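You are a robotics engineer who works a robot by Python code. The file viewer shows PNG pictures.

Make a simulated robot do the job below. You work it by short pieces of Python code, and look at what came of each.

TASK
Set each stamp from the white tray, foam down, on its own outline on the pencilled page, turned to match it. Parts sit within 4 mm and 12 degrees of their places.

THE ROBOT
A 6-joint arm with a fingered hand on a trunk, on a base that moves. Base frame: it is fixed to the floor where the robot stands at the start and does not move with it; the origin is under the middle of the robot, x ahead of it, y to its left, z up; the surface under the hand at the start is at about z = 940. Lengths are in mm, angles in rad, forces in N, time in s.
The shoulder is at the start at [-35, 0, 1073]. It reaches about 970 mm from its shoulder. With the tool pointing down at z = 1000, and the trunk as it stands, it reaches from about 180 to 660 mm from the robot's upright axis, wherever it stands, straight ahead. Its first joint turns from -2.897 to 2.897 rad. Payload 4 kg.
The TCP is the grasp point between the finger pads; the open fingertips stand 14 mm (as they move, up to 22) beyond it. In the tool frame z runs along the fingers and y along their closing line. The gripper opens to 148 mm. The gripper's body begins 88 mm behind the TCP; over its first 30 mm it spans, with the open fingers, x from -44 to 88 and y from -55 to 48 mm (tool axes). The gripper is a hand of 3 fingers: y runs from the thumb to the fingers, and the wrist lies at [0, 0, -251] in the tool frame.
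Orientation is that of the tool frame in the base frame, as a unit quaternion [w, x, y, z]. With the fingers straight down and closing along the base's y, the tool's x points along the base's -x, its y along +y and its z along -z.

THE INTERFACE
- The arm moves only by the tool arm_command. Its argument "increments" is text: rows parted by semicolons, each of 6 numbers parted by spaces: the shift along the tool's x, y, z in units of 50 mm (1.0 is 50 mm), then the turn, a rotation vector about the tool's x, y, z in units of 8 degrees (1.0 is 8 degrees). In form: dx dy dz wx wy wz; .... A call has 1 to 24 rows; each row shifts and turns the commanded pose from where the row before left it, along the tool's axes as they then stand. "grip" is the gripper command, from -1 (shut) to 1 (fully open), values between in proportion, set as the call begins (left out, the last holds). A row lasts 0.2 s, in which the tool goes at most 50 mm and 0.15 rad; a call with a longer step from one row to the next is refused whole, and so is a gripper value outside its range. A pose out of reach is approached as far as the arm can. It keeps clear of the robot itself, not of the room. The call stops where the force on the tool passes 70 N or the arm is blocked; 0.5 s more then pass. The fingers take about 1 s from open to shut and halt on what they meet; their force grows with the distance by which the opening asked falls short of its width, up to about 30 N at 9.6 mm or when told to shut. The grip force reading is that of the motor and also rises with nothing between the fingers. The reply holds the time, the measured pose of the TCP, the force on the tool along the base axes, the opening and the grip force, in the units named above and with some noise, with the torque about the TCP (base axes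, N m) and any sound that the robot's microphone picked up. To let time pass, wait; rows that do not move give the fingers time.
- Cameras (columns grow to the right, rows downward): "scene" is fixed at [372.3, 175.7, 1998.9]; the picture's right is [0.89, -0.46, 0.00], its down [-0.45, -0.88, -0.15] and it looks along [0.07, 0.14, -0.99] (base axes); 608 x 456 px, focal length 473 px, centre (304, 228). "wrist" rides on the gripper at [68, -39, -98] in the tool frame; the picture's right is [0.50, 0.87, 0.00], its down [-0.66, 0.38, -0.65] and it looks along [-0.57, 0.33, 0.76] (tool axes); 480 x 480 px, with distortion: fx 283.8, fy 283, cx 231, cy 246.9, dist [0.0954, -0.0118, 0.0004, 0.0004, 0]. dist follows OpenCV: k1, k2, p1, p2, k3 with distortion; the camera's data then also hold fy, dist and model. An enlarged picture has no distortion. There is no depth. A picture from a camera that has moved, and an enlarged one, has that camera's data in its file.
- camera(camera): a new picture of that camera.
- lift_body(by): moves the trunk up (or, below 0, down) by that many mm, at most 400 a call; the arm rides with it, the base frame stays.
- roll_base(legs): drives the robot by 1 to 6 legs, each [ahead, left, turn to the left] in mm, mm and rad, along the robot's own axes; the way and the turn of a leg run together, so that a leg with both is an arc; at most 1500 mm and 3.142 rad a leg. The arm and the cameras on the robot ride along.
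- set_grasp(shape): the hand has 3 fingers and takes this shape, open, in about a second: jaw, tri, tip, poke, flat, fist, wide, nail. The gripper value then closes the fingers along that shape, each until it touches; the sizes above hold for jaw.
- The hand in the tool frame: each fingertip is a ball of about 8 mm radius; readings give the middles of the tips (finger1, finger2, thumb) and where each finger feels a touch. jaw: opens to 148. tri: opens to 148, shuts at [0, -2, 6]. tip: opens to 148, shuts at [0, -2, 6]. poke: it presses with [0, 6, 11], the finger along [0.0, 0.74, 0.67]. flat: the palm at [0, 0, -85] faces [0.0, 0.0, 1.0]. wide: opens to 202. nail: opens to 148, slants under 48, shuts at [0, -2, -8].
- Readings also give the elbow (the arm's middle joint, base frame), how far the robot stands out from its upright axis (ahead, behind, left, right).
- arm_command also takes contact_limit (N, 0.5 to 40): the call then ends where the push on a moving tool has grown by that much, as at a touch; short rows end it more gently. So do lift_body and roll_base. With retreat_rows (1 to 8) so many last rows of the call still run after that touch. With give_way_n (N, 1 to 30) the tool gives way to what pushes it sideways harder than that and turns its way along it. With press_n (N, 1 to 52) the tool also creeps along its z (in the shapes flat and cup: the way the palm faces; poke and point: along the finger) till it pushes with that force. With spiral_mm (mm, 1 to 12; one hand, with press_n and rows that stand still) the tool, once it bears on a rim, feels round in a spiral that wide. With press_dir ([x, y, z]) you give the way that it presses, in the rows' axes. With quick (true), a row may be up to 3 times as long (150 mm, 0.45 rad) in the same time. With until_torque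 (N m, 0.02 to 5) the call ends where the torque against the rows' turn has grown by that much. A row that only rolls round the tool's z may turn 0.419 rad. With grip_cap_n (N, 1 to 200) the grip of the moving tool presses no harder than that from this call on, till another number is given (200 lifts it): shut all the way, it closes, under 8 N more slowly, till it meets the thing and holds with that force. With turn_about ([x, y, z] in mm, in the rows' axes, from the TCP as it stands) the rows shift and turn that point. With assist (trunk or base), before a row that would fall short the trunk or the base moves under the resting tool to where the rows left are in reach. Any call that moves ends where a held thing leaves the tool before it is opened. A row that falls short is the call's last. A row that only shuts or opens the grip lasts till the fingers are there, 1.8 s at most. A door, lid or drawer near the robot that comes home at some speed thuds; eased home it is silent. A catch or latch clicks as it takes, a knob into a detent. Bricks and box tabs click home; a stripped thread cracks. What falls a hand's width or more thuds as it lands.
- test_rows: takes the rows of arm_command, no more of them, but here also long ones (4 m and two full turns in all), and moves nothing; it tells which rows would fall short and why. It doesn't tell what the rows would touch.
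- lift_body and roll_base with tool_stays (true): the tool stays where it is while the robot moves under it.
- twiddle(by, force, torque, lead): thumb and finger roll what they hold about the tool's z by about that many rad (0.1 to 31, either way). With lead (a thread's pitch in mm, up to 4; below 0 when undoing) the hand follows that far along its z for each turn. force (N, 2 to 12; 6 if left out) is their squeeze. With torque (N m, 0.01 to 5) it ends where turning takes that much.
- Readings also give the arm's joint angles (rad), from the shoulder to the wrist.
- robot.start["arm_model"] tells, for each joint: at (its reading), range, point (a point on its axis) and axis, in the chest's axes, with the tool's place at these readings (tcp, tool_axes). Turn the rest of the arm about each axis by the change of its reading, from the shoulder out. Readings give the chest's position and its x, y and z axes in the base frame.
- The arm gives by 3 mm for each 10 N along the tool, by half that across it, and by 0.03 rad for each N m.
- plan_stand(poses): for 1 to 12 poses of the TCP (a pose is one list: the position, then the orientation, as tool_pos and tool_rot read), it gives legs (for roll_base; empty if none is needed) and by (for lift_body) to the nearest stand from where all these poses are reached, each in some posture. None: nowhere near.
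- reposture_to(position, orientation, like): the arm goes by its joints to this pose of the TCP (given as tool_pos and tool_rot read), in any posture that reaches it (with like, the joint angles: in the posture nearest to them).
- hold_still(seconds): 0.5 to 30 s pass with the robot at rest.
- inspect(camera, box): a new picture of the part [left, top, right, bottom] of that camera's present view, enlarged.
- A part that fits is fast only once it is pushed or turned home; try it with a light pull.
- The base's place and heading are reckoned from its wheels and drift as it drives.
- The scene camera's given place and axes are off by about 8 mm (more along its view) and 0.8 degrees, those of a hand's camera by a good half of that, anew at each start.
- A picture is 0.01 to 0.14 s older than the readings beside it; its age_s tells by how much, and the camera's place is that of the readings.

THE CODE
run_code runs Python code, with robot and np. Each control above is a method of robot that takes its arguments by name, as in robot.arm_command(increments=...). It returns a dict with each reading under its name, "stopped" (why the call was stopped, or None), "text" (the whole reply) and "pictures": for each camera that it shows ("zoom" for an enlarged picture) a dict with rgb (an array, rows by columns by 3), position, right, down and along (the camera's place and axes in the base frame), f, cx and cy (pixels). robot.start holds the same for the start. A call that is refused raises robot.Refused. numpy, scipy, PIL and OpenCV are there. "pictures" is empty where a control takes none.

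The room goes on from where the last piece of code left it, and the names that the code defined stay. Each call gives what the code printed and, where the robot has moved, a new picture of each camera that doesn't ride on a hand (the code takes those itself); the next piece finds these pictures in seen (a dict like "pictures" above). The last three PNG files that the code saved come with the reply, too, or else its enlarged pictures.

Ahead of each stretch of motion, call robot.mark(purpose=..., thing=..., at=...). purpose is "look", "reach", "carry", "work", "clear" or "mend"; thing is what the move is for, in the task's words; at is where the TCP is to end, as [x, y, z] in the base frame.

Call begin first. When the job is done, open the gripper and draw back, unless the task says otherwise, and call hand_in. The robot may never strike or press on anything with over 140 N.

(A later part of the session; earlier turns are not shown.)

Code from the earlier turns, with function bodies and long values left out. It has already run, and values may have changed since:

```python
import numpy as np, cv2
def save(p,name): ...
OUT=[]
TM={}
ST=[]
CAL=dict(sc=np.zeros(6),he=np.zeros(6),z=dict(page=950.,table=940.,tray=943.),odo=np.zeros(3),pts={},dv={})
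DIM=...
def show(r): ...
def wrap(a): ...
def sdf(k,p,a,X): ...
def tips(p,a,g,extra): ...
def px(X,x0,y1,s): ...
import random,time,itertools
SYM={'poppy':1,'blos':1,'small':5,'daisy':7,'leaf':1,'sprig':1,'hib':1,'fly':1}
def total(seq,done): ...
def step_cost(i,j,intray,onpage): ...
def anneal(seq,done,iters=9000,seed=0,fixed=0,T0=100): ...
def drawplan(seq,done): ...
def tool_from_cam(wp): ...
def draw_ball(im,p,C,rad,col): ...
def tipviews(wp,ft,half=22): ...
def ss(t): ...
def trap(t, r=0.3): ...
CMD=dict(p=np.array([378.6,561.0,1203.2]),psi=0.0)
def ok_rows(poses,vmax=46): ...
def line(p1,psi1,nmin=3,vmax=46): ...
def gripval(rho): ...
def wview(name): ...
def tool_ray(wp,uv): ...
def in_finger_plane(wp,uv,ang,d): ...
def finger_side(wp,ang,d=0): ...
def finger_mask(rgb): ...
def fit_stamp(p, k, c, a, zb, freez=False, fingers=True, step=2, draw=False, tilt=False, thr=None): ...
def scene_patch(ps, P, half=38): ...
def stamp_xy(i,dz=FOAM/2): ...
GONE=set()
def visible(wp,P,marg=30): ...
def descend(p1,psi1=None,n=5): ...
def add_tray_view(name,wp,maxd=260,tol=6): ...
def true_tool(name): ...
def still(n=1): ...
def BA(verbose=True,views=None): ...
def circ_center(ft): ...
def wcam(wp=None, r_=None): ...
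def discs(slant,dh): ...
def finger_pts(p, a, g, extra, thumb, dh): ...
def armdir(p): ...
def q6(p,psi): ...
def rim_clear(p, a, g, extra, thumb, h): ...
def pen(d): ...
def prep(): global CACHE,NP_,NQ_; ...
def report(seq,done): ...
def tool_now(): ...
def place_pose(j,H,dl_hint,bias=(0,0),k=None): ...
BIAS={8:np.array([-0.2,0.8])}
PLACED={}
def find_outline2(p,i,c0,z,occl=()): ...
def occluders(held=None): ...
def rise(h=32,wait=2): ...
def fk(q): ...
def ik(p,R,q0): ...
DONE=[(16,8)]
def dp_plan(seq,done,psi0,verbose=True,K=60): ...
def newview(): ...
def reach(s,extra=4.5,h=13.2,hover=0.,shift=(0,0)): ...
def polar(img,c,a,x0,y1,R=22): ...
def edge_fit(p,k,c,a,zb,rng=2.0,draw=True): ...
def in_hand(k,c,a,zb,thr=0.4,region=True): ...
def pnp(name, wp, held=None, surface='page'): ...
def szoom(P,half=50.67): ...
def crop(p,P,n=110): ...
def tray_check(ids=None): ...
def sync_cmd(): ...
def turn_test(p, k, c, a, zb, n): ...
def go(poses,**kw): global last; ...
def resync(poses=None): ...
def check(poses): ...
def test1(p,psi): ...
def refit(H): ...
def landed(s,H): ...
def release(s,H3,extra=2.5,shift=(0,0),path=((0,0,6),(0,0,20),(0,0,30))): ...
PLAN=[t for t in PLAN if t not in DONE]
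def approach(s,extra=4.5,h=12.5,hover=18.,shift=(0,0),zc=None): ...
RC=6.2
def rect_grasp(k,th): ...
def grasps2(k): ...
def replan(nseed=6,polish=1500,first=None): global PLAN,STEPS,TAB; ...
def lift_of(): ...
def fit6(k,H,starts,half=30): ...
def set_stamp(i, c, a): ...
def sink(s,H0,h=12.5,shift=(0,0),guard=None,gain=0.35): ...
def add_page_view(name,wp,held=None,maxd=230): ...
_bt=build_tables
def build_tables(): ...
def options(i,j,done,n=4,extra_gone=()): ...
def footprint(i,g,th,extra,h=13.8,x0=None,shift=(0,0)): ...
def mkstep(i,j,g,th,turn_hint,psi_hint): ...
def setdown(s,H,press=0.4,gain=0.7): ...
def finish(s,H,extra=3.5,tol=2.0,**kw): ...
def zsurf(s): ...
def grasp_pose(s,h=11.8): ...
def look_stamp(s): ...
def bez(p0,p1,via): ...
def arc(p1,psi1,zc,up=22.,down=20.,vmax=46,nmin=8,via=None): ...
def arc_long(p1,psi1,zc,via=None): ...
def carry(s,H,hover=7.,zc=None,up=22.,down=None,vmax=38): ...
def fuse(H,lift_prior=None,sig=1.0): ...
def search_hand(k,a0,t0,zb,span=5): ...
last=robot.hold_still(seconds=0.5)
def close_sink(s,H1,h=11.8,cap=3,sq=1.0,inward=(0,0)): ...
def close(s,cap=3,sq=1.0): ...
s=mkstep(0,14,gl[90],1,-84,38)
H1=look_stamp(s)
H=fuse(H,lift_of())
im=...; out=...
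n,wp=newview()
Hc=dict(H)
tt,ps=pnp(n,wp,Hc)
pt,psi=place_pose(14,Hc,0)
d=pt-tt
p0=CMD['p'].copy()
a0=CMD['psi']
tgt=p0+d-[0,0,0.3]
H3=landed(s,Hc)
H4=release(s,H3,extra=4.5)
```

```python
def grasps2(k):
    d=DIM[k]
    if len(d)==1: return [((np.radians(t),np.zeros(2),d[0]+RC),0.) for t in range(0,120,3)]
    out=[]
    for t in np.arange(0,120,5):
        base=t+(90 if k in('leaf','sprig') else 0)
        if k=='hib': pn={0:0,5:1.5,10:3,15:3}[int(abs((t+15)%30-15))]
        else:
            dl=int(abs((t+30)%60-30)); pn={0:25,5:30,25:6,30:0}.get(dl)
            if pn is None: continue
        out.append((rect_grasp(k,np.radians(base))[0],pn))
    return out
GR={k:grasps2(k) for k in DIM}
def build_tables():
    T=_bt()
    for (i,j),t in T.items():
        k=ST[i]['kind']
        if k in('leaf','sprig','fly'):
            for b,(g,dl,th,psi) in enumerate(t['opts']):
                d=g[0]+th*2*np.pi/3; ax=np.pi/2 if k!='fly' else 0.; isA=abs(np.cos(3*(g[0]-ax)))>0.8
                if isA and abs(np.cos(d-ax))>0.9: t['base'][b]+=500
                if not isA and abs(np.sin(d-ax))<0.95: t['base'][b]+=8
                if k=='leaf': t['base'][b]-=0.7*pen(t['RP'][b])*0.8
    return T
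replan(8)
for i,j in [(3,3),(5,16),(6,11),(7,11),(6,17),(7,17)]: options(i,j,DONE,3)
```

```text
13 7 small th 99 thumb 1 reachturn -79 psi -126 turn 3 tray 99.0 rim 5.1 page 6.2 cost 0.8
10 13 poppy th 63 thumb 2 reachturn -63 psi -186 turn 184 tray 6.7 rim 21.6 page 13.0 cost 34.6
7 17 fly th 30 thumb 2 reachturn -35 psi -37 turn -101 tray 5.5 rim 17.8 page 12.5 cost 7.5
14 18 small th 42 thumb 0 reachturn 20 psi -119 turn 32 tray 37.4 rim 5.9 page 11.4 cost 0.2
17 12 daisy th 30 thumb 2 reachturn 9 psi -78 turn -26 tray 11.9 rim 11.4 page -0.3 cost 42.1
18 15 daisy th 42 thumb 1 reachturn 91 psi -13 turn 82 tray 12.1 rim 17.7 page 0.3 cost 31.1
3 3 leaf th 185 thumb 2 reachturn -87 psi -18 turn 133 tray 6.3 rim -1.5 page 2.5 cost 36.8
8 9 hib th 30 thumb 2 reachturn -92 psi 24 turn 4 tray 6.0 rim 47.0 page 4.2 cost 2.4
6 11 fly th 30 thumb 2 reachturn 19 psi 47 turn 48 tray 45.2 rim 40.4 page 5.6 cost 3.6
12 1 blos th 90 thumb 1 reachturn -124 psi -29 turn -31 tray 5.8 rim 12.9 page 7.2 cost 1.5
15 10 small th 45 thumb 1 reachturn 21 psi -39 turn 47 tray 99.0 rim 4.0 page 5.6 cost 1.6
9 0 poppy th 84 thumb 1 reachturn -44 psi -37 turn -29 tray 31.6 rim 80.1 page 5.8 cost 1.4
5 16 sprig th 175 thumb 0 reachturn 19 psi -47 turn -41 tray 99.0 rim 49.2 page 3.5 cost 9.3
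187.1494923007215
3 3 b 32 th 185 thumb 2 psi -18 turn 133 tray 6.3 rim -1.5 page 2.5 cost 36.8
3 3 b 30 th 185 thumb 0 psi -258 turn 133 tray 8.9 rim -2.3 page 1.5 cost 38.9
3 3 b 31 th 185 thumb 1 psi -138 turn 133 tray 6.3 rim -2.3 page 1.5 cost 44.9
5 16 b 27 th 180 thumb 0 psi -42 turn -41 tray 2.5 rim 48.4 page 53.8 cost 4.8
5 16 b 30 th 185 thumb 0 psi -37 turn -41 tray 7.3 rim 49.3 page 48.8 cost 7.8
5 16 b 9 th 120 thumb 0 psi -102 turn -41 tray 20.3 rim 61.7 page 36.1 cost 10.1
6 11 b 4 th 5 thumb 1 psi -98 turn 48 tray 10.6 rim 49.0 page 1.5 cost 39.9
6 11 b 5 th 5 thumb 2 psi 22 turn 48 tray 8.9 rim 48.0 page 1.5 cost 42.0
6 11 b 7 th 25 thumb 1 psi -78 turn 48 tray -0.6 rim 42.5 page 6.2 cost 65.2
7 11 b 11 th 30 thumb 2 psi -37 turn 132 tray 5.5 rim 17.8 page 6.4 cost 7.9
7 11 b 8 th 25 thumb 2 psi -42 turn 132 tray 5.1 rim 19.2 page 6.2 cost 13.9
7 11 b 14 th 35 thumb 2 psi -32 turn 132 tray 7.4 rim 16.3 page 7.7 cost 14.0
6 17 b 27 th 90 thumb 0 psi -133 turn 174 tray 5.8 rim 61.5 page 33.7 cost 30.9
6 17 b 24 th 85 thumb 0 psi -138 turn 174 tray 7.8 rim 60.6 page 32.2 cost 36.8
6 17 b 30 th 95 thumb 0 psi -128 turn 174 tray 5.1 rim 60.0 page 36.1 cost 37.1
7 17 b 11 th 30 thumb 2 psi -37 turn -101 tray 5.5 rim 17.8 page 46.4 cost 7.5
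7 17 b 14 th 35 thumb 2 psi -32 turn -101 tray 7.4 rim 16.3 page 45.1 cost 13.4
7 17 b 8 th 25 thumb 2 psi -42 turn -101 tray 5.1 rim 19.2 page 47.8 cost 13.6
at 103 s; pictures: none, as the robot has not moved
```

```python
REM=[j for j in range(19) if j not in PLACED]; DHP=5.0; EXP=2.8
FP={}
for j in REM:
    k=OUT[j]['kind']; G=[]
    for g,pn in GR[k]:
        if pn>=25: continue
        for th in range(3):
            pn2=pn
            if k in('leaf','sprig','fly'):
                d=g[0]+th*2*np.pi/3; ax=np.pi/2 if k!='fly' else 0.; pn2+=3*(abs(np.sin(d-ax))<0.95)
            G.append((g,th,pn2))
    F=[finger_pts(OUT[j]['p'],OUT[j]['ang'],g,EXP,th,DHP) for g,th,pn in G]
    FP[j]=(G,np.array([f[0] for f in F]),np.array([f[1] for f in F]),np.array([pn for g,th,pn in G]))
NB={j:[m for m in range(19) if m!=j and np.linalg.norm(OUT[m]['p']-OUT[j]['p'])<85] for j in REM}
def pair(j,m,bias):
    G,X,Rr,pn=FP[j]; pm=OUT[m]['real'] if m in PLACED else OUT[m]['p']+bias.get(m,0)
    return (sdf(OUT[m]['kind'],pm,OUT[m]['ang'],X+bias.get(j,0))-Rr).min(1)
def page_cost(order,D,verbose=False):
    on=set(PLACED); C=0
    for j in order:
        ms=[m for m in NB[j] if m in on]; d=np.min([D[j,m] for m in ms],axis=0) if ms else np.full(len(FP[j][0]),99.); c=pen(d)+FP[j][3]*0.5; b=c.argmin(); C+=c[b]; on.add(j)
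        if verbose: print(j,OUT[j]['kind'],'th',round(np.degrees(FP[j][0][b][0][0])),'thumb',FP[j][0][b][1],'clear %.1f'%d[b])
    return C
def allD(bias): return {(j,m):pair(j,m,bias) for j in REM for m in NB[j]}
def opt_cluster(seed,iters=5000):
    rnd=random.Random(seed); rs=np.random.RandomState(seed); order=list(REM); rnd.shuffle(order); bias={j:np.zeros(2) for j in REM}; D=allD(bias)
    bc=lambda b:sum(1.5*(v@v) for v in b.values()); c=page_cost(order,D)+bc(bias); best=(c,list(order),dict(bias))
    for it in range(iters):
        T=60*(0.02/60)**(it/iters); o2,b2,D2=order,bias,D
        if rnd.random()<0.6: o2=list(order); o2.insert(rnd.randrange(len(o2)),o2.pop(rnd.randrange(len(o2))))
        else:
            j=rnd.choice(REM); v=bias[j]+rs.randn(2)*0.5; v*=min(1,1.3/np.linalg.norm(v)); b2=dict(bias); b2[j]=v; D2=dict(D)
            for m in NB[j]:
                D2[j,m]=pair(j,m,b2)
                if m in REM: D2[m,j]=pair(m,j,b2)
        c2=page_cost(o2,D2)+bc(b2)
        if c2<c or rnd.random()<np.exp((c-c2)/T):
            order,bias,D,c=o2,b2,D2,c2
            if c<best[0]: best=(c,list(order),dict(bias))
    return best
t0=time.time(); RES=sorted([opt_cluster(sd,7000) for sd in range(8)],key=lambda t:t[0]); print(time.time()-t0)
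for c,o,b in RES: print(round(c,1),o)
c,o,b=RES[0]; page_cost(o,allD(b),True); print({j:v.round(1).tolist() for j,v in b.items() if np.linalg.norm(v)>.35})
```

```text
60.184999227523804
35.7 [3, 7, 18, 12, 13, 17, 15, 9, 11, 1, 0, 10, 16]
36.4 [7, 17, 12, 18, 1, 13, 15, 16, 9, 3, 0, 11, 10]
36.9 [18, 17, 7, 15, 12, 11, 1, 16, 10, 0, 9, 13, 3]
37.1 [7, 1, 12, 17, 16, 18, 15, 11, 9, 0, 10, 3, 13]
38.2 [17, 11, 1, 18, 15, 0, 7, 12, 9, 16, 3, 10, 13]
38.3 [7, 11, 17, 1, 12, 18, 15, 9, 0, 16, 10, 3, 13]
38.3 [11, 18, 7, 12, 17, 15, 16, 9, 1, 10, 3, 0, 13]
39.4 [11, 18, 17, 15, 7, 9, 10, 1, 3, 12, 0, 16, 13]
3 leaf th 120 thumb 1 clear 2.9
7 small th 9 thumb 0 clear 6.5
18 small th 39 thumb 1 clear 6.1
12 daisy th 54 thumb 1 clear 2.6
13 poppy th 27 thumb 0 clear 1.4
17 fly th 30 thumb 2 clear 11.8
15 daisy th 78 thumb 2 clear 2.2
9 hib th 30 thumb 2 clear 3.9
11 fly th 30 thumb 2 clear 5.7
1 blos th 90 thumb 0 clear 7.2
0 poppy th 84 thumb 2 clear 6.2
10 small th 93 thumb 1 clear 5.9
16 sprig th 175 thumb 0 clear 4.0
{3: [0.4, 0.1], 7: [-0.4, 0.6], 12: [1.3, -0.0], 13: [-0.9, -0.9], 15: [-0.6, 0.6], 17: [0.1, -0.7], 18: [0.5, -1.1]}
at 103 s; pictures: none, as the robot has not moved
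```

```python
import io,contextlib
DH=5.0; EX_PLACE=2.8; cands=[]
for c,o,b in RES[:5]:
    for j in REM: BIAS[j]=b[j] if np.linalg.norm(b[j])>.35 else np.zeros(2); OUT[j]['real']=OUT[j]['p']+BIAS[j]
    f=io.StringIO()
    with contextlib.redirect_stdout(f): replan(4,600)
    cost=float(f.getvalue().split()[-1]); cands.append((cost,list(PLAN),dict(BIAS),f.getvalue())); print(round(cost,1),PLAN)
cands.sort(key=lambda t:t[0]); cost,PLAN,BIAS,txt=cands[0]; print(txt); print({j:v.round(1).tolist() for j,v in BIAS.items() if v.any()})
for j in REM: OUT[j]['real']=OUT[j]['p']+BIAS[j]
TAB=build_tables(); prep(); cc,STEPS=dp_plan(PLAN,DONE,CMD['psi'],False)
```

```text
138.7 [(12, 1), (13, 7), (9, 0), (17, 12), (15, 18), (7, 17), (10, 13), (3, 3), (18, 15), (8, 9), (6, 11), (14, 10), (5, 16)]
141.6 [(12, 1), (13, 7), (9, 0), (17, 12), (15, 18), (7, 17), (10, 13), (3, 3), (18, 15), (8, 9), (6, 11), (14, 10), (5, 16)]
155.4 [(13, 7), (10, 13), (7, 17), (14, 18), (17, 12), (18, 15), (3, 3), (8, 9), (6, 11), (12, 1), (15, 10), (9, 0), (5, 16)]
157.4 [(13, 7), (10, 13), (7, 17), (14, 18), (17, 12), (18, 15), (3, 3), (8, 9), (6, 11), (12, 1), (15, 10), (9, 0), (5, 16)]
158.9 [(13, 7), (10, 13), (7, 17), (17, 12), (14, 18), (18, 15), (3, 3), (8, 9), (6, 11), (12, 1), (15, 10), (9, 0), (5, 16)]
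12 1 blos th 93 thumb 1 reachturn 20 psi -26 turn -31 tray 3.7 rim 12.5 page 7.8 cost 2.9
13 7 small th 12 thumb 2 reachturn -36 psi -93 turn 75 tray 99.0 rim 6.1 page 7.9 cost 1.6
9 0 poppy th 78 thumb 1 reachturn -25 psi -43 turn -29 tray 3.5 rim 81.6 page 3.1 cost 5.1
17 12 daisy th 36 thumb 2 reachturn 0 psi -72 turn -26 tray 14.5 rim 10.6 page 3.1 cost 3.1
15 18 small th 39 thumb 1 reachturn 53 psi -45 turn 3 tray 21.6 rim 6.4 page 6.0 cost 0.4
7 17 fly th 30 thumb 2 reachturn 5 psi -37 turn -101 tray 4.7 rim 17.8 page 16.5 cost 7.8
10 13 poppy th 27 thumb 0 reachturn 36 psi -102 turn 184 tray 99.0 rim 13.2 page 1.4 cost 45.2
3 3 leaf th 185 thumb 2 reachturn -100 psi -18 turn 133 tray 5.5 rim -1.5 page 2.2 cost 37.7
18 15 daisy th 96 thumb 1 reachturn -74 psi 41 turn 31 tray 50.2 rim 32.1 page 1.8 cost 9.2
8 9 hib th 30 thumb 2 reachturn -48 psi 24 turn 4 tray 5.7 rim 47.0 page 3.8 cost 2.8
6 11 fly th 30 thumb 2 reachturn 19 psi 47 turn 48 tray 99.0 rim 40.4 page 5.7 cost 3.6
14 10 small th 45 thumb 1 reachturn -90 psi 4 turn 3 tray 99.0 rim 4.0 page 5.6 cost 1.6
5 16 sprig th 175 thumb 0 reachturn -54 psi -47 turn -41 tray 99.0 rim 49.2 page 4.0 cost 8.8
138.65634518154584

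{8: [-0.2, 0.8], 3: [0.4, 0.1], 7: [-0.4, 0.6], 12: [1.3, -0.0], 13: [-0.9, -0.9], 15: [-0.6, 0.6], 17: [0.1, -0.7], 18: [0.5, -1.1]}
at 103 s; pictures: none, as the robot has not moved
```

```python
def pick(s,extra=5.0,cap=3.5,guard=None,hstr=13.3,inward=(0,0),sq=1.0,zc=None):
    H0=approach(s,extra=extra,h=hstr,hover=31-hstr,zc=zc); e=sink(s,H0,h=hstr,guard=guard); assert last['stopped'] is None and np.linalg.norm(e[:2])<4.5
    H1=look_stamp(s); assert H1['q']>0.5 and np.linalg.norm(H1['X'][:2]-ST[s['i']]['p'])<4
    h=last['tool_pos'][2]-6-zsurf(s); assert h>9.6
    if h>12.6: H=close_sink(s,H1,h=12.0,cap=cap,inward=inward,sq=sq)
    else: H=close(s,cap=cap,sq=sq)
    save(np.hstack([H1['im'],H['im']]),'b.png'); globals().update(H0=H0,H1=H1,H=H)
    assert last.get('touch') and all(t is not None for t in last['touch']),'not all touch'
    H=fuse(H,lift_of()); globals().update(H=H); hs=[H['t'][2]-t[2] for t in last['touch']]
    assert H['q']>0.55 and abs(H['a']-H1['a'])<0.14 and 8.8<np.mean(hs)<13.8
    return H
s=STEPS[0]; s['via']=(420,330); H=pick(s)
```

```text
reach rows 17 read-cmd [ 0.  -1.1 -1.9] yaw -0.2 tips [33.1 31.1 31.3]
stamp minus map [-0.55  0.24] 0.6 in tool [ 1.03  0.98 35.74] q 0.65
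hover err [ 0.4 -1.3 -1.9] at grasp: err [-0.3 -0.1  0.5] read-cmd [-0.1 -0.6 -0.5] h 13.8 F [0.7, -0.3, -0.7] None
stamp minus map [-1.07 -0.25] -0.5 in tool [ 0.64 -0.47 19.84] q 0.68
close move [-0.8 -0.1 -1.8]
closed: t 109.1 h 10.6 width 37.7 force 3.3 F [0.8, 0.8, 0.3] tips [[22.9, 13.3, 4.9], [-23.0, 13.1, 5.1], [0.3, -25.5, 5.9]] touch [[17.2, 10.8, 4.8], [-17.7, 11.2, 5.4], [0.6, -18.2, 5.6]]
stamp minus map [-1.46  3.28] -1.2 in tool [ 1.1   0.78 16.64] q 0.6
   fused [ 0.11  1.35 17.79] dz 1.15 contact heights [np.float64(13.0), np.float64(12.4), np.float64(12.2)]
at 109 s; pictures: scene, b.png
```

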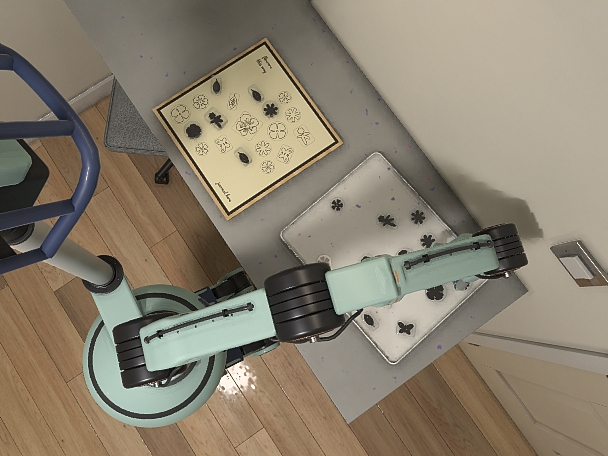

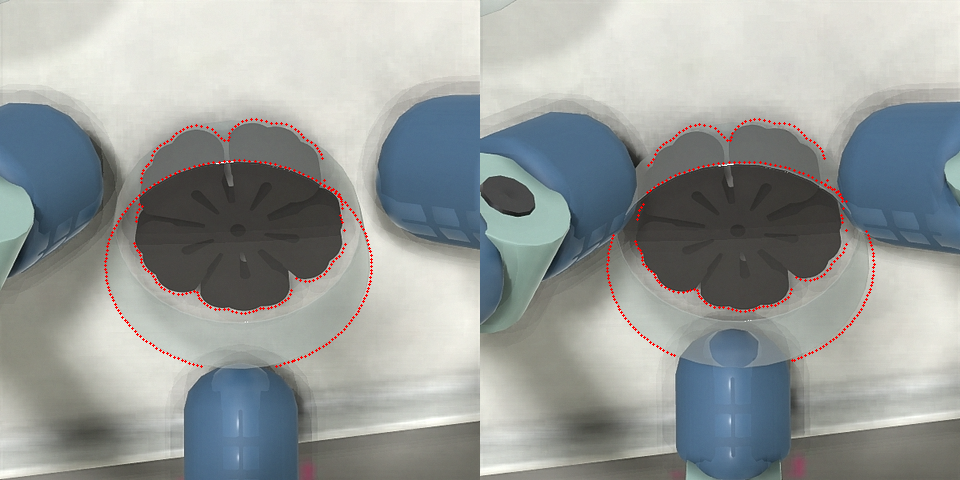

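```python
for k in TM: TM[k]['sd']=TM[k]['sd']-0.35
H['t'][2]=17.3; s['via']=(500,640); finish(s,H,extra=3.8)
```

```text
carry rows 24 read-cmd [-0.9 -1.4 -0.6] F [-0.9, -0.4, -0.5] width 35.9 3.5 slip [ 0.93 -0.68  0.  ] 1.5 q 0.65
   tips [[22.7, 14.2, 6.8], [-23.8, 13.0, 6.7], [0.3, -25.5, 5.9]] touch [[17.5, 11.4, 6.0], [-16.0, 10.9, 6.0], [0.3, -18.6, 6.9]]
   fused [ 0.91  0.83 17.52] dz 0.22 contact heights [np.float64(11.5), np.float64(11.5), np.float64(10.6)]
   outlines seen 1 [0.2 0.1]
hover err [-1.  -1.4 -0.6] final move [  1.3   0.1 -21.3] -1.7
   outlines seen 2 [0.4 0.1]
landed F [-0.5, 0.9, -0.3] foam height 1.3 offset [0.7  0.33] by hand [-0.76  1.32] angle 0.2 q 0.78
   outlines seen 2 [0.3 0. ]
released: offset [0.21 0.98] angle 0.2 q 0.65 tips [29.9 29.7 30.3]
at 117 s; pictures: scene, a.png
```

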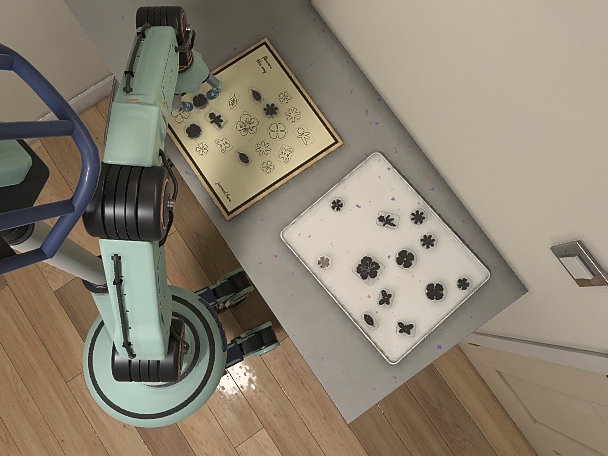

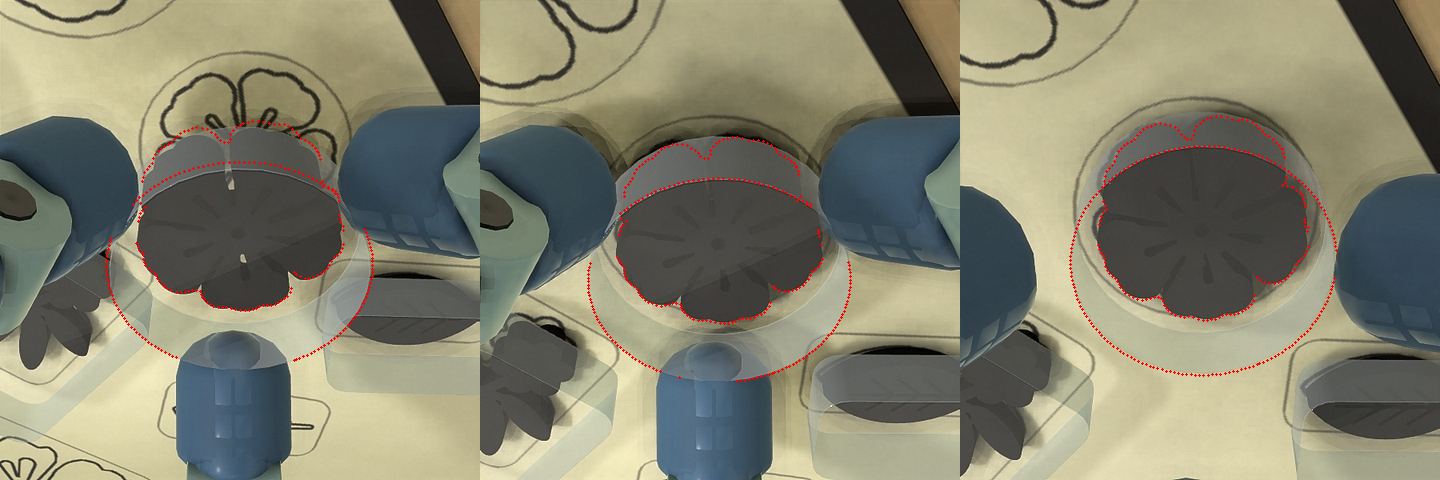

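```python
_sd=setdown
def setdown(s,H,press=0.9,gain=0.7): return _sd(s,H,press,gain)
def nextstep():
    global TAB,PLAN,STEPS
    PLAN=[t for t in PLAN if t[0] not in GONE]; TAB=build_tables(); prep(); cc,STEPS=dp_plan(PLAN,DONE,CMD['psi'],False); s=STEPS[0]
    print('NEXT',s['i'],s['j'],ST[s['i']]['kind'],'th',round(np.degrees(s['g'][0])),'thumb',s['th'],'reachturn',round(np.degrees(s['turn'])),'psi',round(np.degrees(s['psi'])),'turn',round(np.degrees(s['dl'])),'tray %.1f rim %.1f page %.1f'%(s['dp'],s['rim'],s['dq'])); return s
s=nextstep(); H=pick(s); s['via']=(590,480); finish(s,H,extra=3.8)
```

```text
NEXT 13 7 small th 12 thumb 2 reachturn -35 psi -93 turn 75 tray 99.0 rim 6.1 page 7.9
reach rows 14 read-cmd [-1.4  1.7 -0.1] yaw 0.2 tips [27.  27.7 27. ]
stamp minus map [-0.58  1.49] 0.1 in tool [-0.29  0.81 37.54] q 0.79
hover err [-0.9  0.5 -0.1] at grasp: err [-0.6  2.1 -1.3] read-cmd [-0.9  2.3 -1.7] h 12.0 F [0.8, -1.0, -0.5] None
stamp minus map [-0.89  1.04] 0.2 in tool [-1.08 -0.22 18.04] q 0.66
closed: width 29.7 force 3.2 F [-0.2, 0.4, 0.5] tips [[18.9, 11.1, 6.1], [-20.2, 10.7, 5.0], [0.0, -20.8, 4.8]] touch [[13.0, 8.4, 6.7], [-14.6, 9.1, 6.4], [-0.5, -15.0, 6.5]]
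stamp minus map [0.11 1.35] -0.7 in tool [-0.69  0.62 18.34] q 0.63
   fused [-0.84  0.74 18.45] dz 0.11 contact heights [np.float64(11.7), np.float64(12.0), np.float64(11.9)]
carry rows 17 read-cmd [-0.6 -0.2  0.1] F [-0.2, -0.1, 0.8] width 29.2 3.2 slip [ 0.07 -0.2  -0.  ] -0.7 q 0.7
   tips [[19.1, 11.1, 5.1], [-20.2, 10.7, 5.0], [0.2, -21.4, 5.3]] touch [[14.2, 9.2, 6.6], [-13.9, 8.5, 6.4], [0.0, -14.8, 6.2]]
   fused [-0.17  0.63 17.93] dz -0.52 contact heights [np.float64(11.3), np.float64(11.5), np.float64(11.7)]
   outlines seen 2 [0.  0.7]
hover err [-0.6 -1.  -0.1] final move [ 1.1  0.4 -8.9] 0.4
   outlines seen 2 [0.9 0.6]
landed F [-0.3, -0.2, 2.4] foam height 0.5 offset [-0.13  0.87] by hand [-0.96  1.02] angle -0.2 q 0.69
   outlines seen 3 [0.1 0.1]
released: offset [-0.13  0.67] angle -0.3 q 0.58 tips [25.3 26.7 26.4]
at 129 s; pictures: scene, b.png, a.png
```

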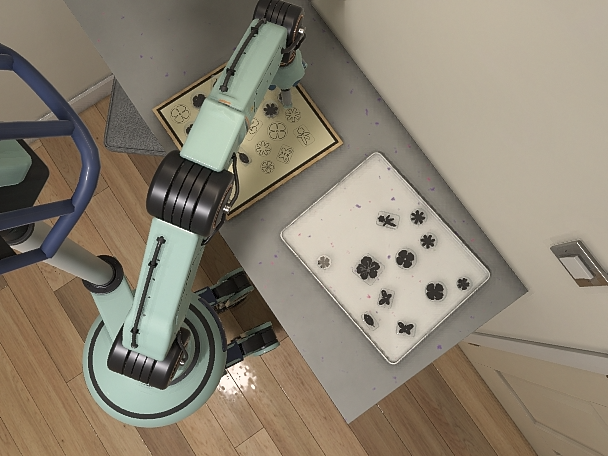

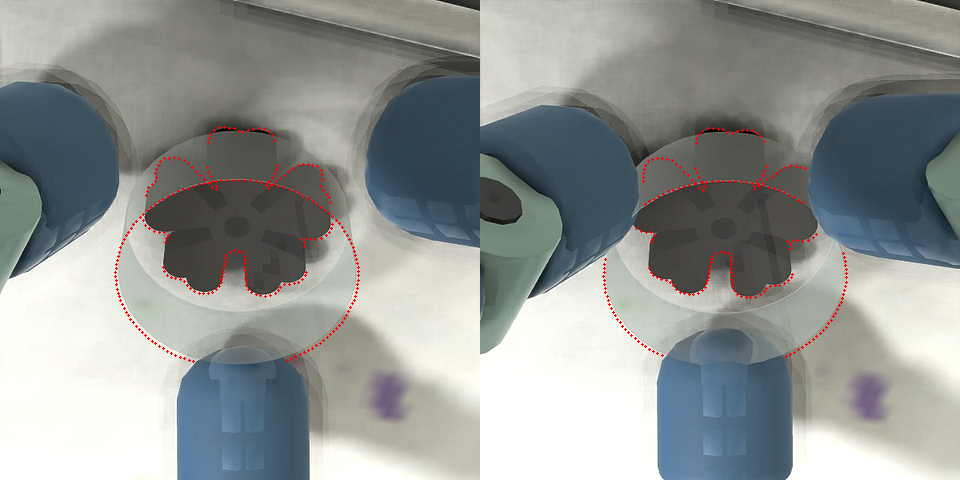

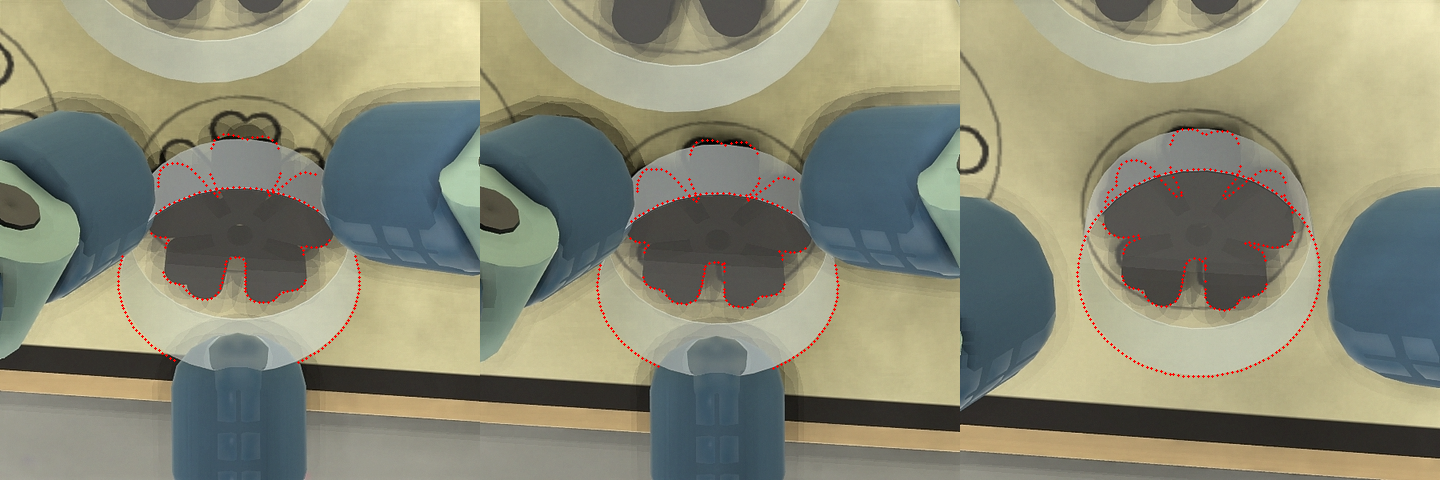

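```python
s=nextstep()
for alt in ([(10,0),(17,12),(15,18),(7,17),(9,13),(3,3),(18,15),(8,9),(6,11),(14,10),(5,16)],[(17,12),(15,18),(7,17),(9,13),(3,3),(18,15),(10,0),(8,9),(6,11),(14,10),(5,16)],[(18,12),(15,18),(7,17),(9,13),(3,3),(17,15),(10,0),(8,9),(6,11),(14,10),(5,16)],PLAN):
    print(dp_plan(alt,DONE,CMD['psi'])[0])
```

```text
NEXT 9 0 poppy th 78 thumb 1 reachturn -26 psi -43 turn -29 tray 3.5 rim 81.6 page 3.1
10 0 poppy th 93 thumb 0 reachturn -20 psi -36 turn -141 tray -1.9 rim 26.9 page 0.7 cost 126.5
17 12 daisy th 54 thumb 1 reachturn 3 psi -174 turn 77 tray 14.5 rim 3.4 page 2.5 cost 6.5
15 18 small th 39 thumb 1 reachturn 52 psi -45 turn 3 tray 99.0 rim 6.4 page 6.0 cost 0.4
7 17 fly th 30 thumb 2 reachturn 5 psi -37 turn -101 tray 4.7 rim 17.8 page 16.5 cost 7.8
9 13 poppy th 27 thumb 1 reachturn 45 psi -94 turn -64 tray 3.5 rim 87.2 page 0.3 cost 33.3
3 3 leaf th 185 thumb 2 reachturn 140 psi -18 turn 133 tray 5.5 rim -1.5 page 2.2 cost 37.7
18 15 daisy th 96 thumb 1 reachturn -74 psi 41 turn 31 tray 50.2 rim 32.1 page 1.8 cost 9.2
8 9 hib th 30 thumb 2 reachturn -48 psi 24 turn 4 tray 5.7 rim 47.0 page 3.8 cost 2.8
6 11 fly th 30 thumb 2 reachturn 19 psi 47 turn 48 tray 99.0 rim 40.4 page 5.7 cost 3.6
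14 10 small th 45 thumb 1 reachturn -90 psi 4 turn 3 tray 99.0 rim 4.0 page 5.6 cost 1.6
5 16 sprig th 175 thumb 0 reachturn -54 psi -47 turn -41 tray 99.0 rim 49.2 page 4.0 cost 8.8
252.5009478999601
17 12 daisy th 36 thumb 2 reachturn -56 psi -72 turn -26 tray 14.5 rim 10.6 page 3.0 cost 3.2
15 18 small th 39 thumb 1 reachturn 53 psi -45 turn 3 tray 21.6 rim 6.4 page 6.0 cost 0.4
7 17 fly th 30 thumb 2 reachturn 5 psi -37 turn -101 tray 4.7 rim 17.8 page 16.5 cost 7.8
9 13 poppy th 27 thumb 1 reachturn 45 psi -94 turn -64 tray 3.5 rim 87.2 page 0.3 cost 33.3
3 3 leaf th 185 thumb 2 reachturn 140 psi -18 turn 133 tray 5.5 rim -1.5 page 2.2 cost 37.7
18 15 daisy th 96 thumb 1 reachturn -74 psi 41 turn 31 tray 50.2 rim 32.1 page 1.8 cost 9.2
10 0 poppy th 93 thumb 0 reachturn -108 psi -36 turn -141 tray 99.0 rim 26.9 page 0.7 cost 32.8
8 9 hib th 30 thumb 1 reachturn 81 psi -96 turn 4 tray 4.0 rim 48.1 page 1.7 cost 8.4
6 11 fly th 30 thumb 2 reachturn 139 psi 47 turn 48 tray 99.0 rim 40.4 page 5.7 cost 3.6
14 10 small th 45 thumb 1 reachturn -90 psi 4 turn 3 tray 99.0 rim 4.0 page 5.6 cost 1.6
5 16 sprig th 175 thumb 0 reachturn -54 psi -47 turn -41 tray 99.0 rim 49.2 page 4.0 cost 8.8
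173.69350000749313
18 12 daisy th 69 thumb 0 reachturn -89 psi -106 turn 6 tray 5.1 rim 21.9 page 2.6 cost 3.4
15 18 small th 39 thumb 1 reachturn 54 psi -45 turn 3 tray 21.6 rim 6.4 page 6.0 cost 0.4
7 17 fly th 30 thumb 2 reachturn 5 psi -37 turn -101 tray 4.7 rim 17.8 page 16.5 cost 7.8
9 13 poppy th 27 thumb 1 reachturn 45 psi -94 turn -64 tray 3.5 rim 87.2 page 0.3 cost 33.3
3 3 leaf th 185 thumb 2 reachturn 140 psi -18 turn 133 tray 5.5 rim -1.5 page 2.2 cost 37.7
17 15 daisy th 12 thumb 0 reachturn -92 psi 24 turn 50 tray 1.3 rim 4.0 page 0.8 cost 33.2
10 0 poppy th 93 thumb 0 reachturn -110 psi -36 turn -141 tray 99.0 rim 26.9 page 0.7 cost 32.8
8 9 hib th 30 thumb 1 reachturn 81 psi -96 turn 4 tray 4.0 rim 48.1 page 1.7 cost 8.4
6 11 fly th 30 thumb 2 reachturn 139 psi 47 turn 48 tray 99.0 rim 40.4 page 5.7 cost 3.6
14 10 small th 45 thumb 1 reachturn -90 psi 4 turn 3 tray 99.0 rim 4.0 page 5.6 cost 1.6
5 16 sprig th 175 thumb 0 reachturn -54 psi -47 turn -41 tray 99.0 rim 49.2 page 4.0 cost 8.8
199.73596066891088
9 0 poppy th 78 thumb 1 reachturn -26 psi -43 turn -29 tray 3.5 rim 81.6 page 3.1 cost 5.1
17 12 daisy th 36 thumb 2 reachturn 0 psi -72 turn -26 tray 14.5 rim 10.6 page 3.0 cost 3.2
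15 18 small th 39 thumb 1 reachturn 53 psi -45 turn 3 tray 21.6 rim 6.4 page 6.0 cost 0.4
7 17 fly th 30 thumb 2 reachturn 5 psi -37 turn -101 tray 4.7 rim 17.8 page 16.5 cost 7.8
10 13 poppy th 27 thumb 0 reachturn 36 psi -102 turn 184 tray 99.0 rim 13.2 page 1.4 cost 45.2
3 3 leaf th 185 thumb 2 reachturn -100 psi -18 turn 133 tray 5.5 rim -1.5 page 2.2 cost 37.7
18 15 daisy th 96 thumb 1 reachturn -74 psi 41 turn 31 tray 50.2 rim 32.1 page 1.8 cost 9.2
8 9 hib th 30 thumb 2 reachturn -48 psi 24 turn 4 tray 5.7 rim 47.0 page 3.8 cost 2.8
6 11 fly th 30 thumb 2 reachturn 19 psi 47 turn 48 tray 99.0 rim 40.4 page 5.7 cost 3.6
14 10 small th 45 thumb 1 reachturn -90 psi 4 turn 3 tray 99.0 rim 4.0 page 5.6 cost 1.6
5 16 sprig th 175 thumb 0 reachturn -54 psi -47 turn -41 tray 99.0 rim 49.2 page 4.0 cost 8.8
133.8169438777381
at 129 s; pictures: none, as the robot has not moved
```

```python
s=nextstep(); H=pick(s,cap=4,extra=4.6); s['via']=(480,560); finish(s,H,extra=3.2)
```

```text
NEXT 9 0 poppy th 78 thumb 1 reachturn -26 psi -43 turn -29 tray 3.5 rim 81.6 page 3.1
reach rows 15 read-cmd [-1.   0.3 -1.1] yaw -0.1 tips [35.2 34.8 35.4]
stamp minus map [-1.49  0.62] -0.1 in tool [ 0.45 -0.07 36.54] q 0.67
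hover err [ 0.2 -0.2 -1.1] at grasp: err [-1.2 -0.6  1.4] read-cmd [-1.2 -0.6  0.7] h 14.7 F [-0.3, 0.4, 0.6] None
stamp minus map [-1.46 -0.47] -0.1 in tool [ 0.18 -0.06 20.74] q 0.77
close move [-0.2  0.1 -2.7]
closed: t 135.1 h 12.9 width 44.3 force 3.6 F [0.2, 0.1, 0.3] tips [[25.8, 15.7, 6.1], [-25.1, 14.9, 5.5], [0.2, -29.2, 6.3]] touch [[20.1, 12.3, 6.0], [-20.0, 11.8, 6.2], [-0.3, -23.2, 5.6]]
stamp minus map [0.36 1.27] -0.2 in tool [-0.51  0.75 18.94] q 0.85
   fused [ 0.05  0.35 18.18] dz -0.76 contact heights [np.float64(12.2), np.float64(12.0), np.float64(12.6)]
carry rows 24 read-cmd [-1.2  0.1 -0. ] F [-0.7, 0.1, 0.3] width 44.1 4.4 slip [-0.11  0.49 -0.  ] -0.3 q 0.72
   tips [[25.8, 15.7, 6.1], [-25.2, 14.7, 5.1], [0.2, -29.2, 6.3]] touch [[19.6, 13.3, 5.2], [-20.4, 11.6, 4.6], [0.1, -22.0, 6.2]]
   fused [ 0.01  0.91 18.16] dz -0.02 contact heights [np.float64(13.0), np.float64(13.6), np.float64(12.0)]
   outlines seen 1 [ 0.6 -0.1]
hover err [-1.6  0.  -0.2] final move [ 0.6 -0.4 -8.4] 0.4
   outlines seen 1 [-1.3  1.6]
landed F [0.8, 0.9, 0.6] foam height 1.0 offset [0.64 1.05] by hand [0.27 1.48] angle 0.3 q 0.79
   outlines seen 1 [ 0.6 -0.2]
released: offset [0.69 0.13] angle 0.2 q 0.65 tips [32.  31.8 33.1]
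at 143 s; pictures: scene, b.png, a.png
```

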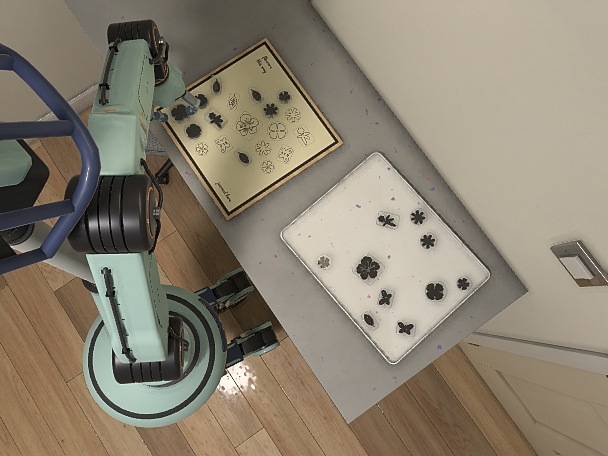

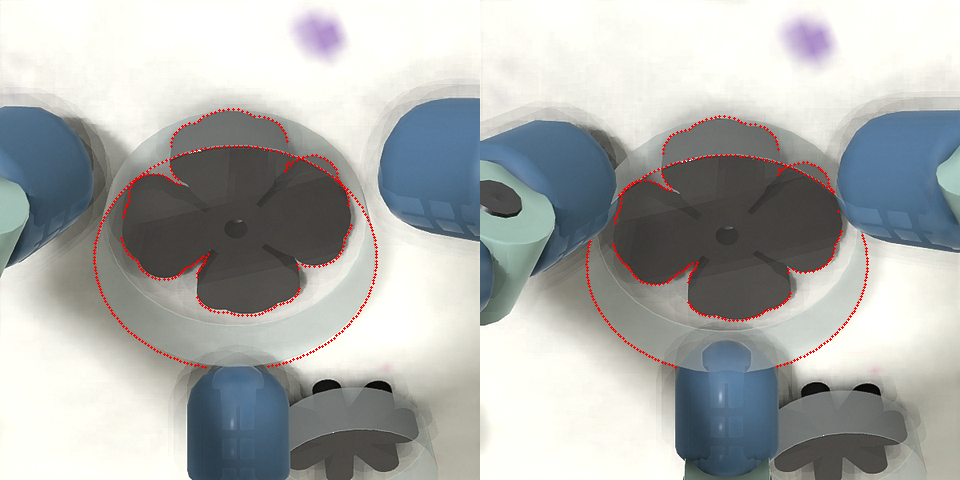

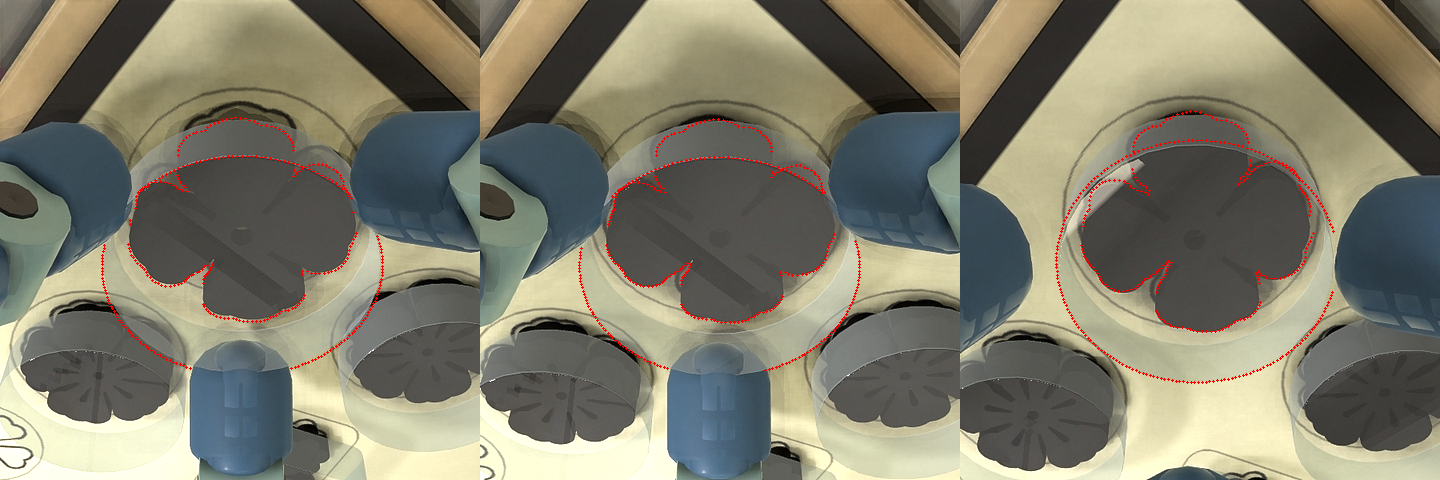

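```python
def page_check(update=True,draw=False):
    zp=CAL['z']['page']; out=[]; ims=[]
    for j,v in PLACED.items():
        k=OUT[j]['kind']; P=np.r_[v[:2],zp]; pc=crop(szoom(P),P,100)
        x,q,im=edge_fit(pc,k,v[:2],v[2],zp,rng=1.7); ims.append(cv2.resize(im,(300,300)))
        da=np.degrees(wrap((x[2]-OUT[j]['ang'])*SYM[k])/SYM[k]); out.append('%d:(%.1f,%.1f,%.1f°,q%.2f)'%(j,*(x[:2]-OUT[j]['p']),da,q))
        if update and q>0.6: PLACED[j]=x; OUT[j]['real']=x[:2]
    print(' '.join(out)); return ims
s=nextstep(); H=pick(s); ims=page_check(); save(np.hstack([H1['im'],H['im']]),'b.png')
```

```text
NEXT 17 12 daisy th 36 thumb 2 reachturn -1 psi -72 turn -26 tray 14.5 rim 10.6 page 3.0
reach rows 19 read-cmd [-0.   0.6  0.3] yaw 0.4 tips [29.9 29.4 30.5]
stamp minus map [-0.83  0.96] 0.2 in tool [ 0.61 -0.69 37.94] q 0.8
hover err [ 0.6 -0.1  0.3] at grasp: err [-1.2 -0.9  0.1] read-cmd [-1.  -0.9 -0.1] h 13.4 F [0.0, -0.5, -1.4] None
stamp minus map [-1.16 -0.35] -0.0 in tool [ 0.45  0.21 19.44] q 0.75
close move [ 0.1  0.5 -1.4]
closed: t 150.3 h 12.5 width 34.6 force 3.0 F [0.2, 0.5, -0.7] tips [[20.7, 12.2, 4.7], [-21.7, 12.6, 5.6], [0.4, -24.3, 5.4]] touch [[15.9, 10.0, 4.9], [-16.2, 9.7, 4.4], [0.1, -17.8, 6.2]]
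stamp minus map [-0.31 -0.83] 0.3 in tool [-0.18  0.59 18.54] q 0.77
   fused [-0.02  0.55 18.26] dz -0.28 contact heights [np.float64(13.4), np.float64(13.9), np.float64(12.1)]
8:(-0.6,-0.6,1.2°,q0.90) 5:(1.1,-0.4,-2.0°,q0.88) 6:(1.3,-0.7,-1.4°,q0.86) 4:(0.5,-0.4,1.4°,q0.84) 2:(0.5,0.7,2.2°,q0.86) 14:(0.9,-1.0,-0.7°,q0.90) 1:(0.4,0.5,-1.7°,q0.83) 7:(-0.1,0.6,-0.3°,q0.87) 0:(1.1,-0.2,0.3°,q0.82)
at 150 s; pictures: scene, b.png
```

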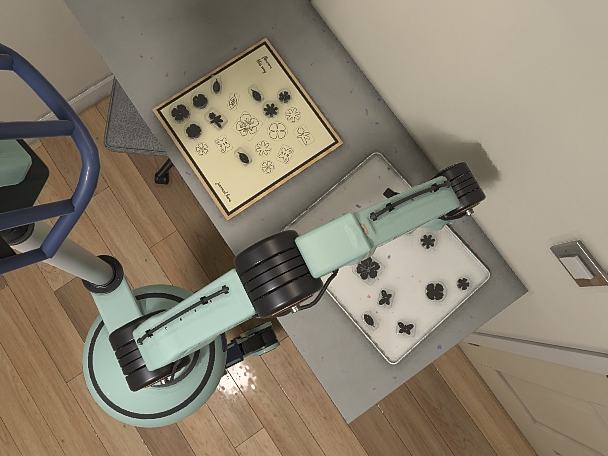

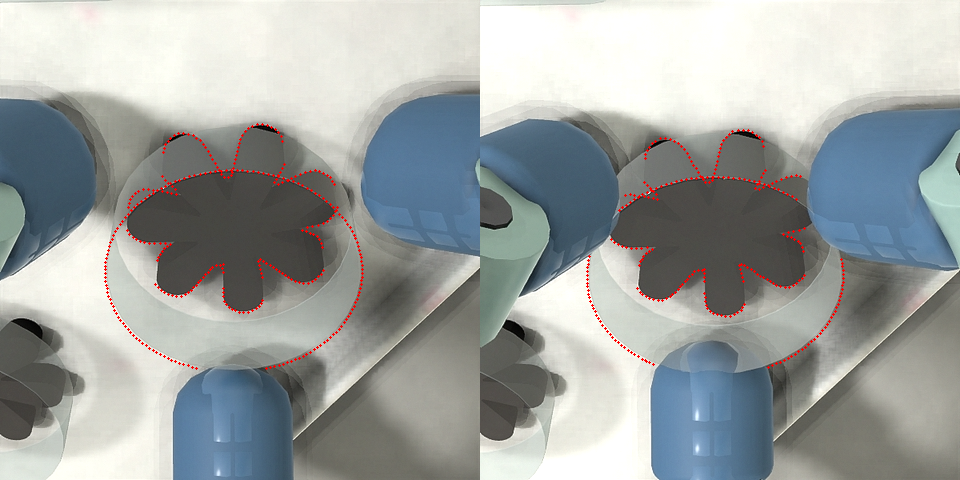

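```python
finish(s,H,extra=3.0,tol=1.6)
assert 12 in PLACED
s=nextstep(); H=pick(s)
```

```text
carry rows 18 read-cmd [-0.6  0.4  0.3] F [-0.1, 0.4, 0.2] width 34.8 3.3 slip [ 0.    0.12 -0.  ] 0.0 q 0.71
   tips [[20.7, 12.2, 4.7], [-21.7, 12.6, 5.6], [0.4, -24.3, 5.4]] touch [[15.7, 10.2, 5.0], [-16.7, 9.5, 5.7], [0.2, -18.6, 6.5]]
   fused [-0.12  0.53 18.28] dz 0.02 contact heights [np.float64(13.3), np.float64(12.6), np.float64(11.8)]
   outlines seen 1 [-0. -0.]
hover err [-0.6  0.4  0.3] final move [ 0.4 -0.4 -8.6] 0.0
   outlines seen 2 [ 0.3 -0. ]
landed F [-0.6, -0.3, 0.6] foam height 0.3 offset [ 1.31 -1.02] by hand [ 1.15 -0.87] angle 0.4 q 0.67
   outlines seen 3 [-0.2 -0.6]
released: offset [ 1.42 -0.93] angle 0.1 q 0.7 tips [26.5 27.  28.3]
NEXT 15 18 small th 39 thumb 1 reachturn 52 psi -45 turn 3 tray 21.6 rim 6.4 page 5.8
reach rows 18 read-cmd [-1.1 -1.4 -0.4] yaw -0.0 tips [26.5 27.  28.3]
stamp minus map [-0.24 -0.07] -0.2 in tool [ 0.34  1.43 37.24] q 0.73
hover err [-0.9 -1.3 -0.4] at grasp: err [-0.2  0.3  0.2] read-cmd [-0.5 -0.2 -0.3] h 13.5 F [-0.4, -0.4, -0.3] None
stamp minus map [-0.56  0.71] -0.1 in tool [ 0.56 -0.05 19.54] q 0.78
close move [-0.4  0.4 -1.5]
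closed: t 164.1 h 13.1 width 30.5 force 3.6 F [0.9, -0.3, 2.6] tips [[18.9, 10.9, 5.1], [-20.0, 12.0, 4.7], [1.0, -20.5, 5.2]] touch [[13.7, 9.2, 4.7], [-13.7, 9.4, 5.5], [0.3, -15.1, 5.4]]
stamp minus map [-0.9   1.85] -0.6 in tool [-0.37  0.95 19.14] q 0.84
   fused [-0.04  0.82 18.61] dz -0.53 contact heights [np.float64(13.9), np.float64(13.1), np.float64(13.2)]
at 164 s; pictures: scene, a.png, b.png
```

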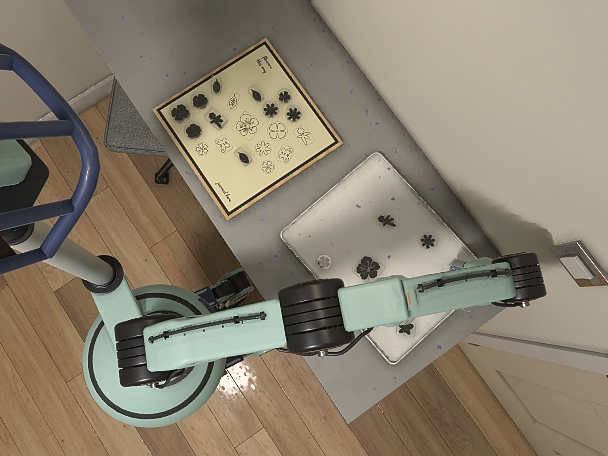

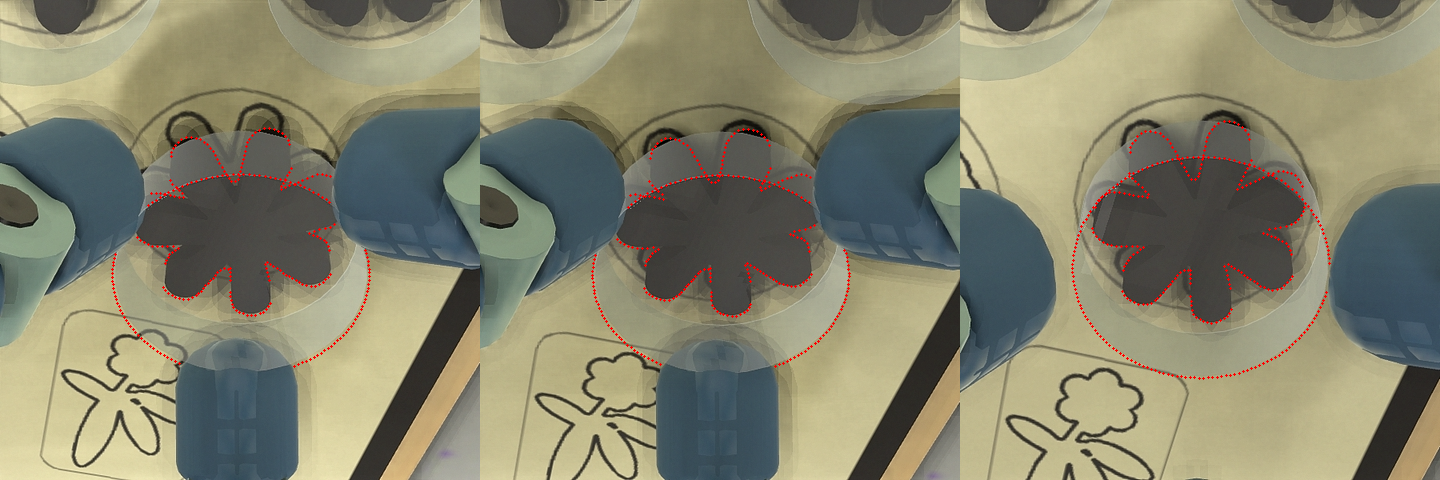

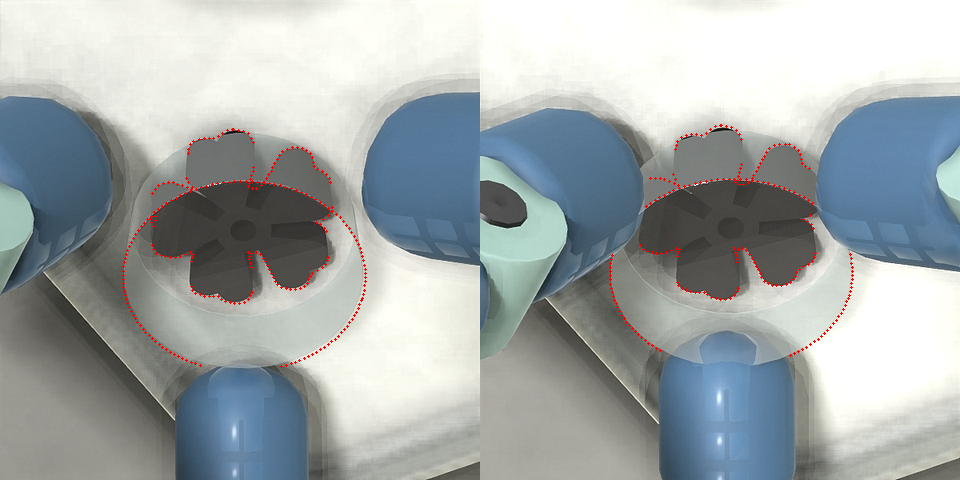

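```python
H['t'][2]=19.2; finish(s,H,extra=3.6)
```

```text
carry rows 22 read-cmd [-0.7 -1.   1.4] F [-0.1, -0.7, 0.1] width 30.4 3.4 slip [-0.23  0.26 -0.  ] 0.4 q 0.68
   tips [[18.9, 10.9, 5.1], [-20.0, 12.0, 4.7], [1.0, -20.5, 5.2]] touch [[14.2, 8.1, 4.3], [-13.5, 9.1, 4.2], [-0.2, -14.1, 5.1]]
   fused [-0.11  1.19 19.12] dz -0.08 contact heights [np.float64(14.8), np.float64(14.9), np.float64(14.0)]
   outlines seen 2 [0.6 0.1]
hover err [-1.2 -1.3  1.4] final move [ 0.5  0.5 -9.5] -0.3
   outlines seen 2 [-1.7  0.1]
landed F [-0.8, -0.4, 2.4] foam height -0.5 offset [-0.62 -1.66] by hand [-0.31 -0.81] angle -0.8 q 0.65
   outlines seen 2 [0.8 0.4]
released: offset [-0.44 -1.61] angle -0.3 q 0.61 tips [25.3 24.8 25.9]
at 172 s; pictures: scene, a.png
```

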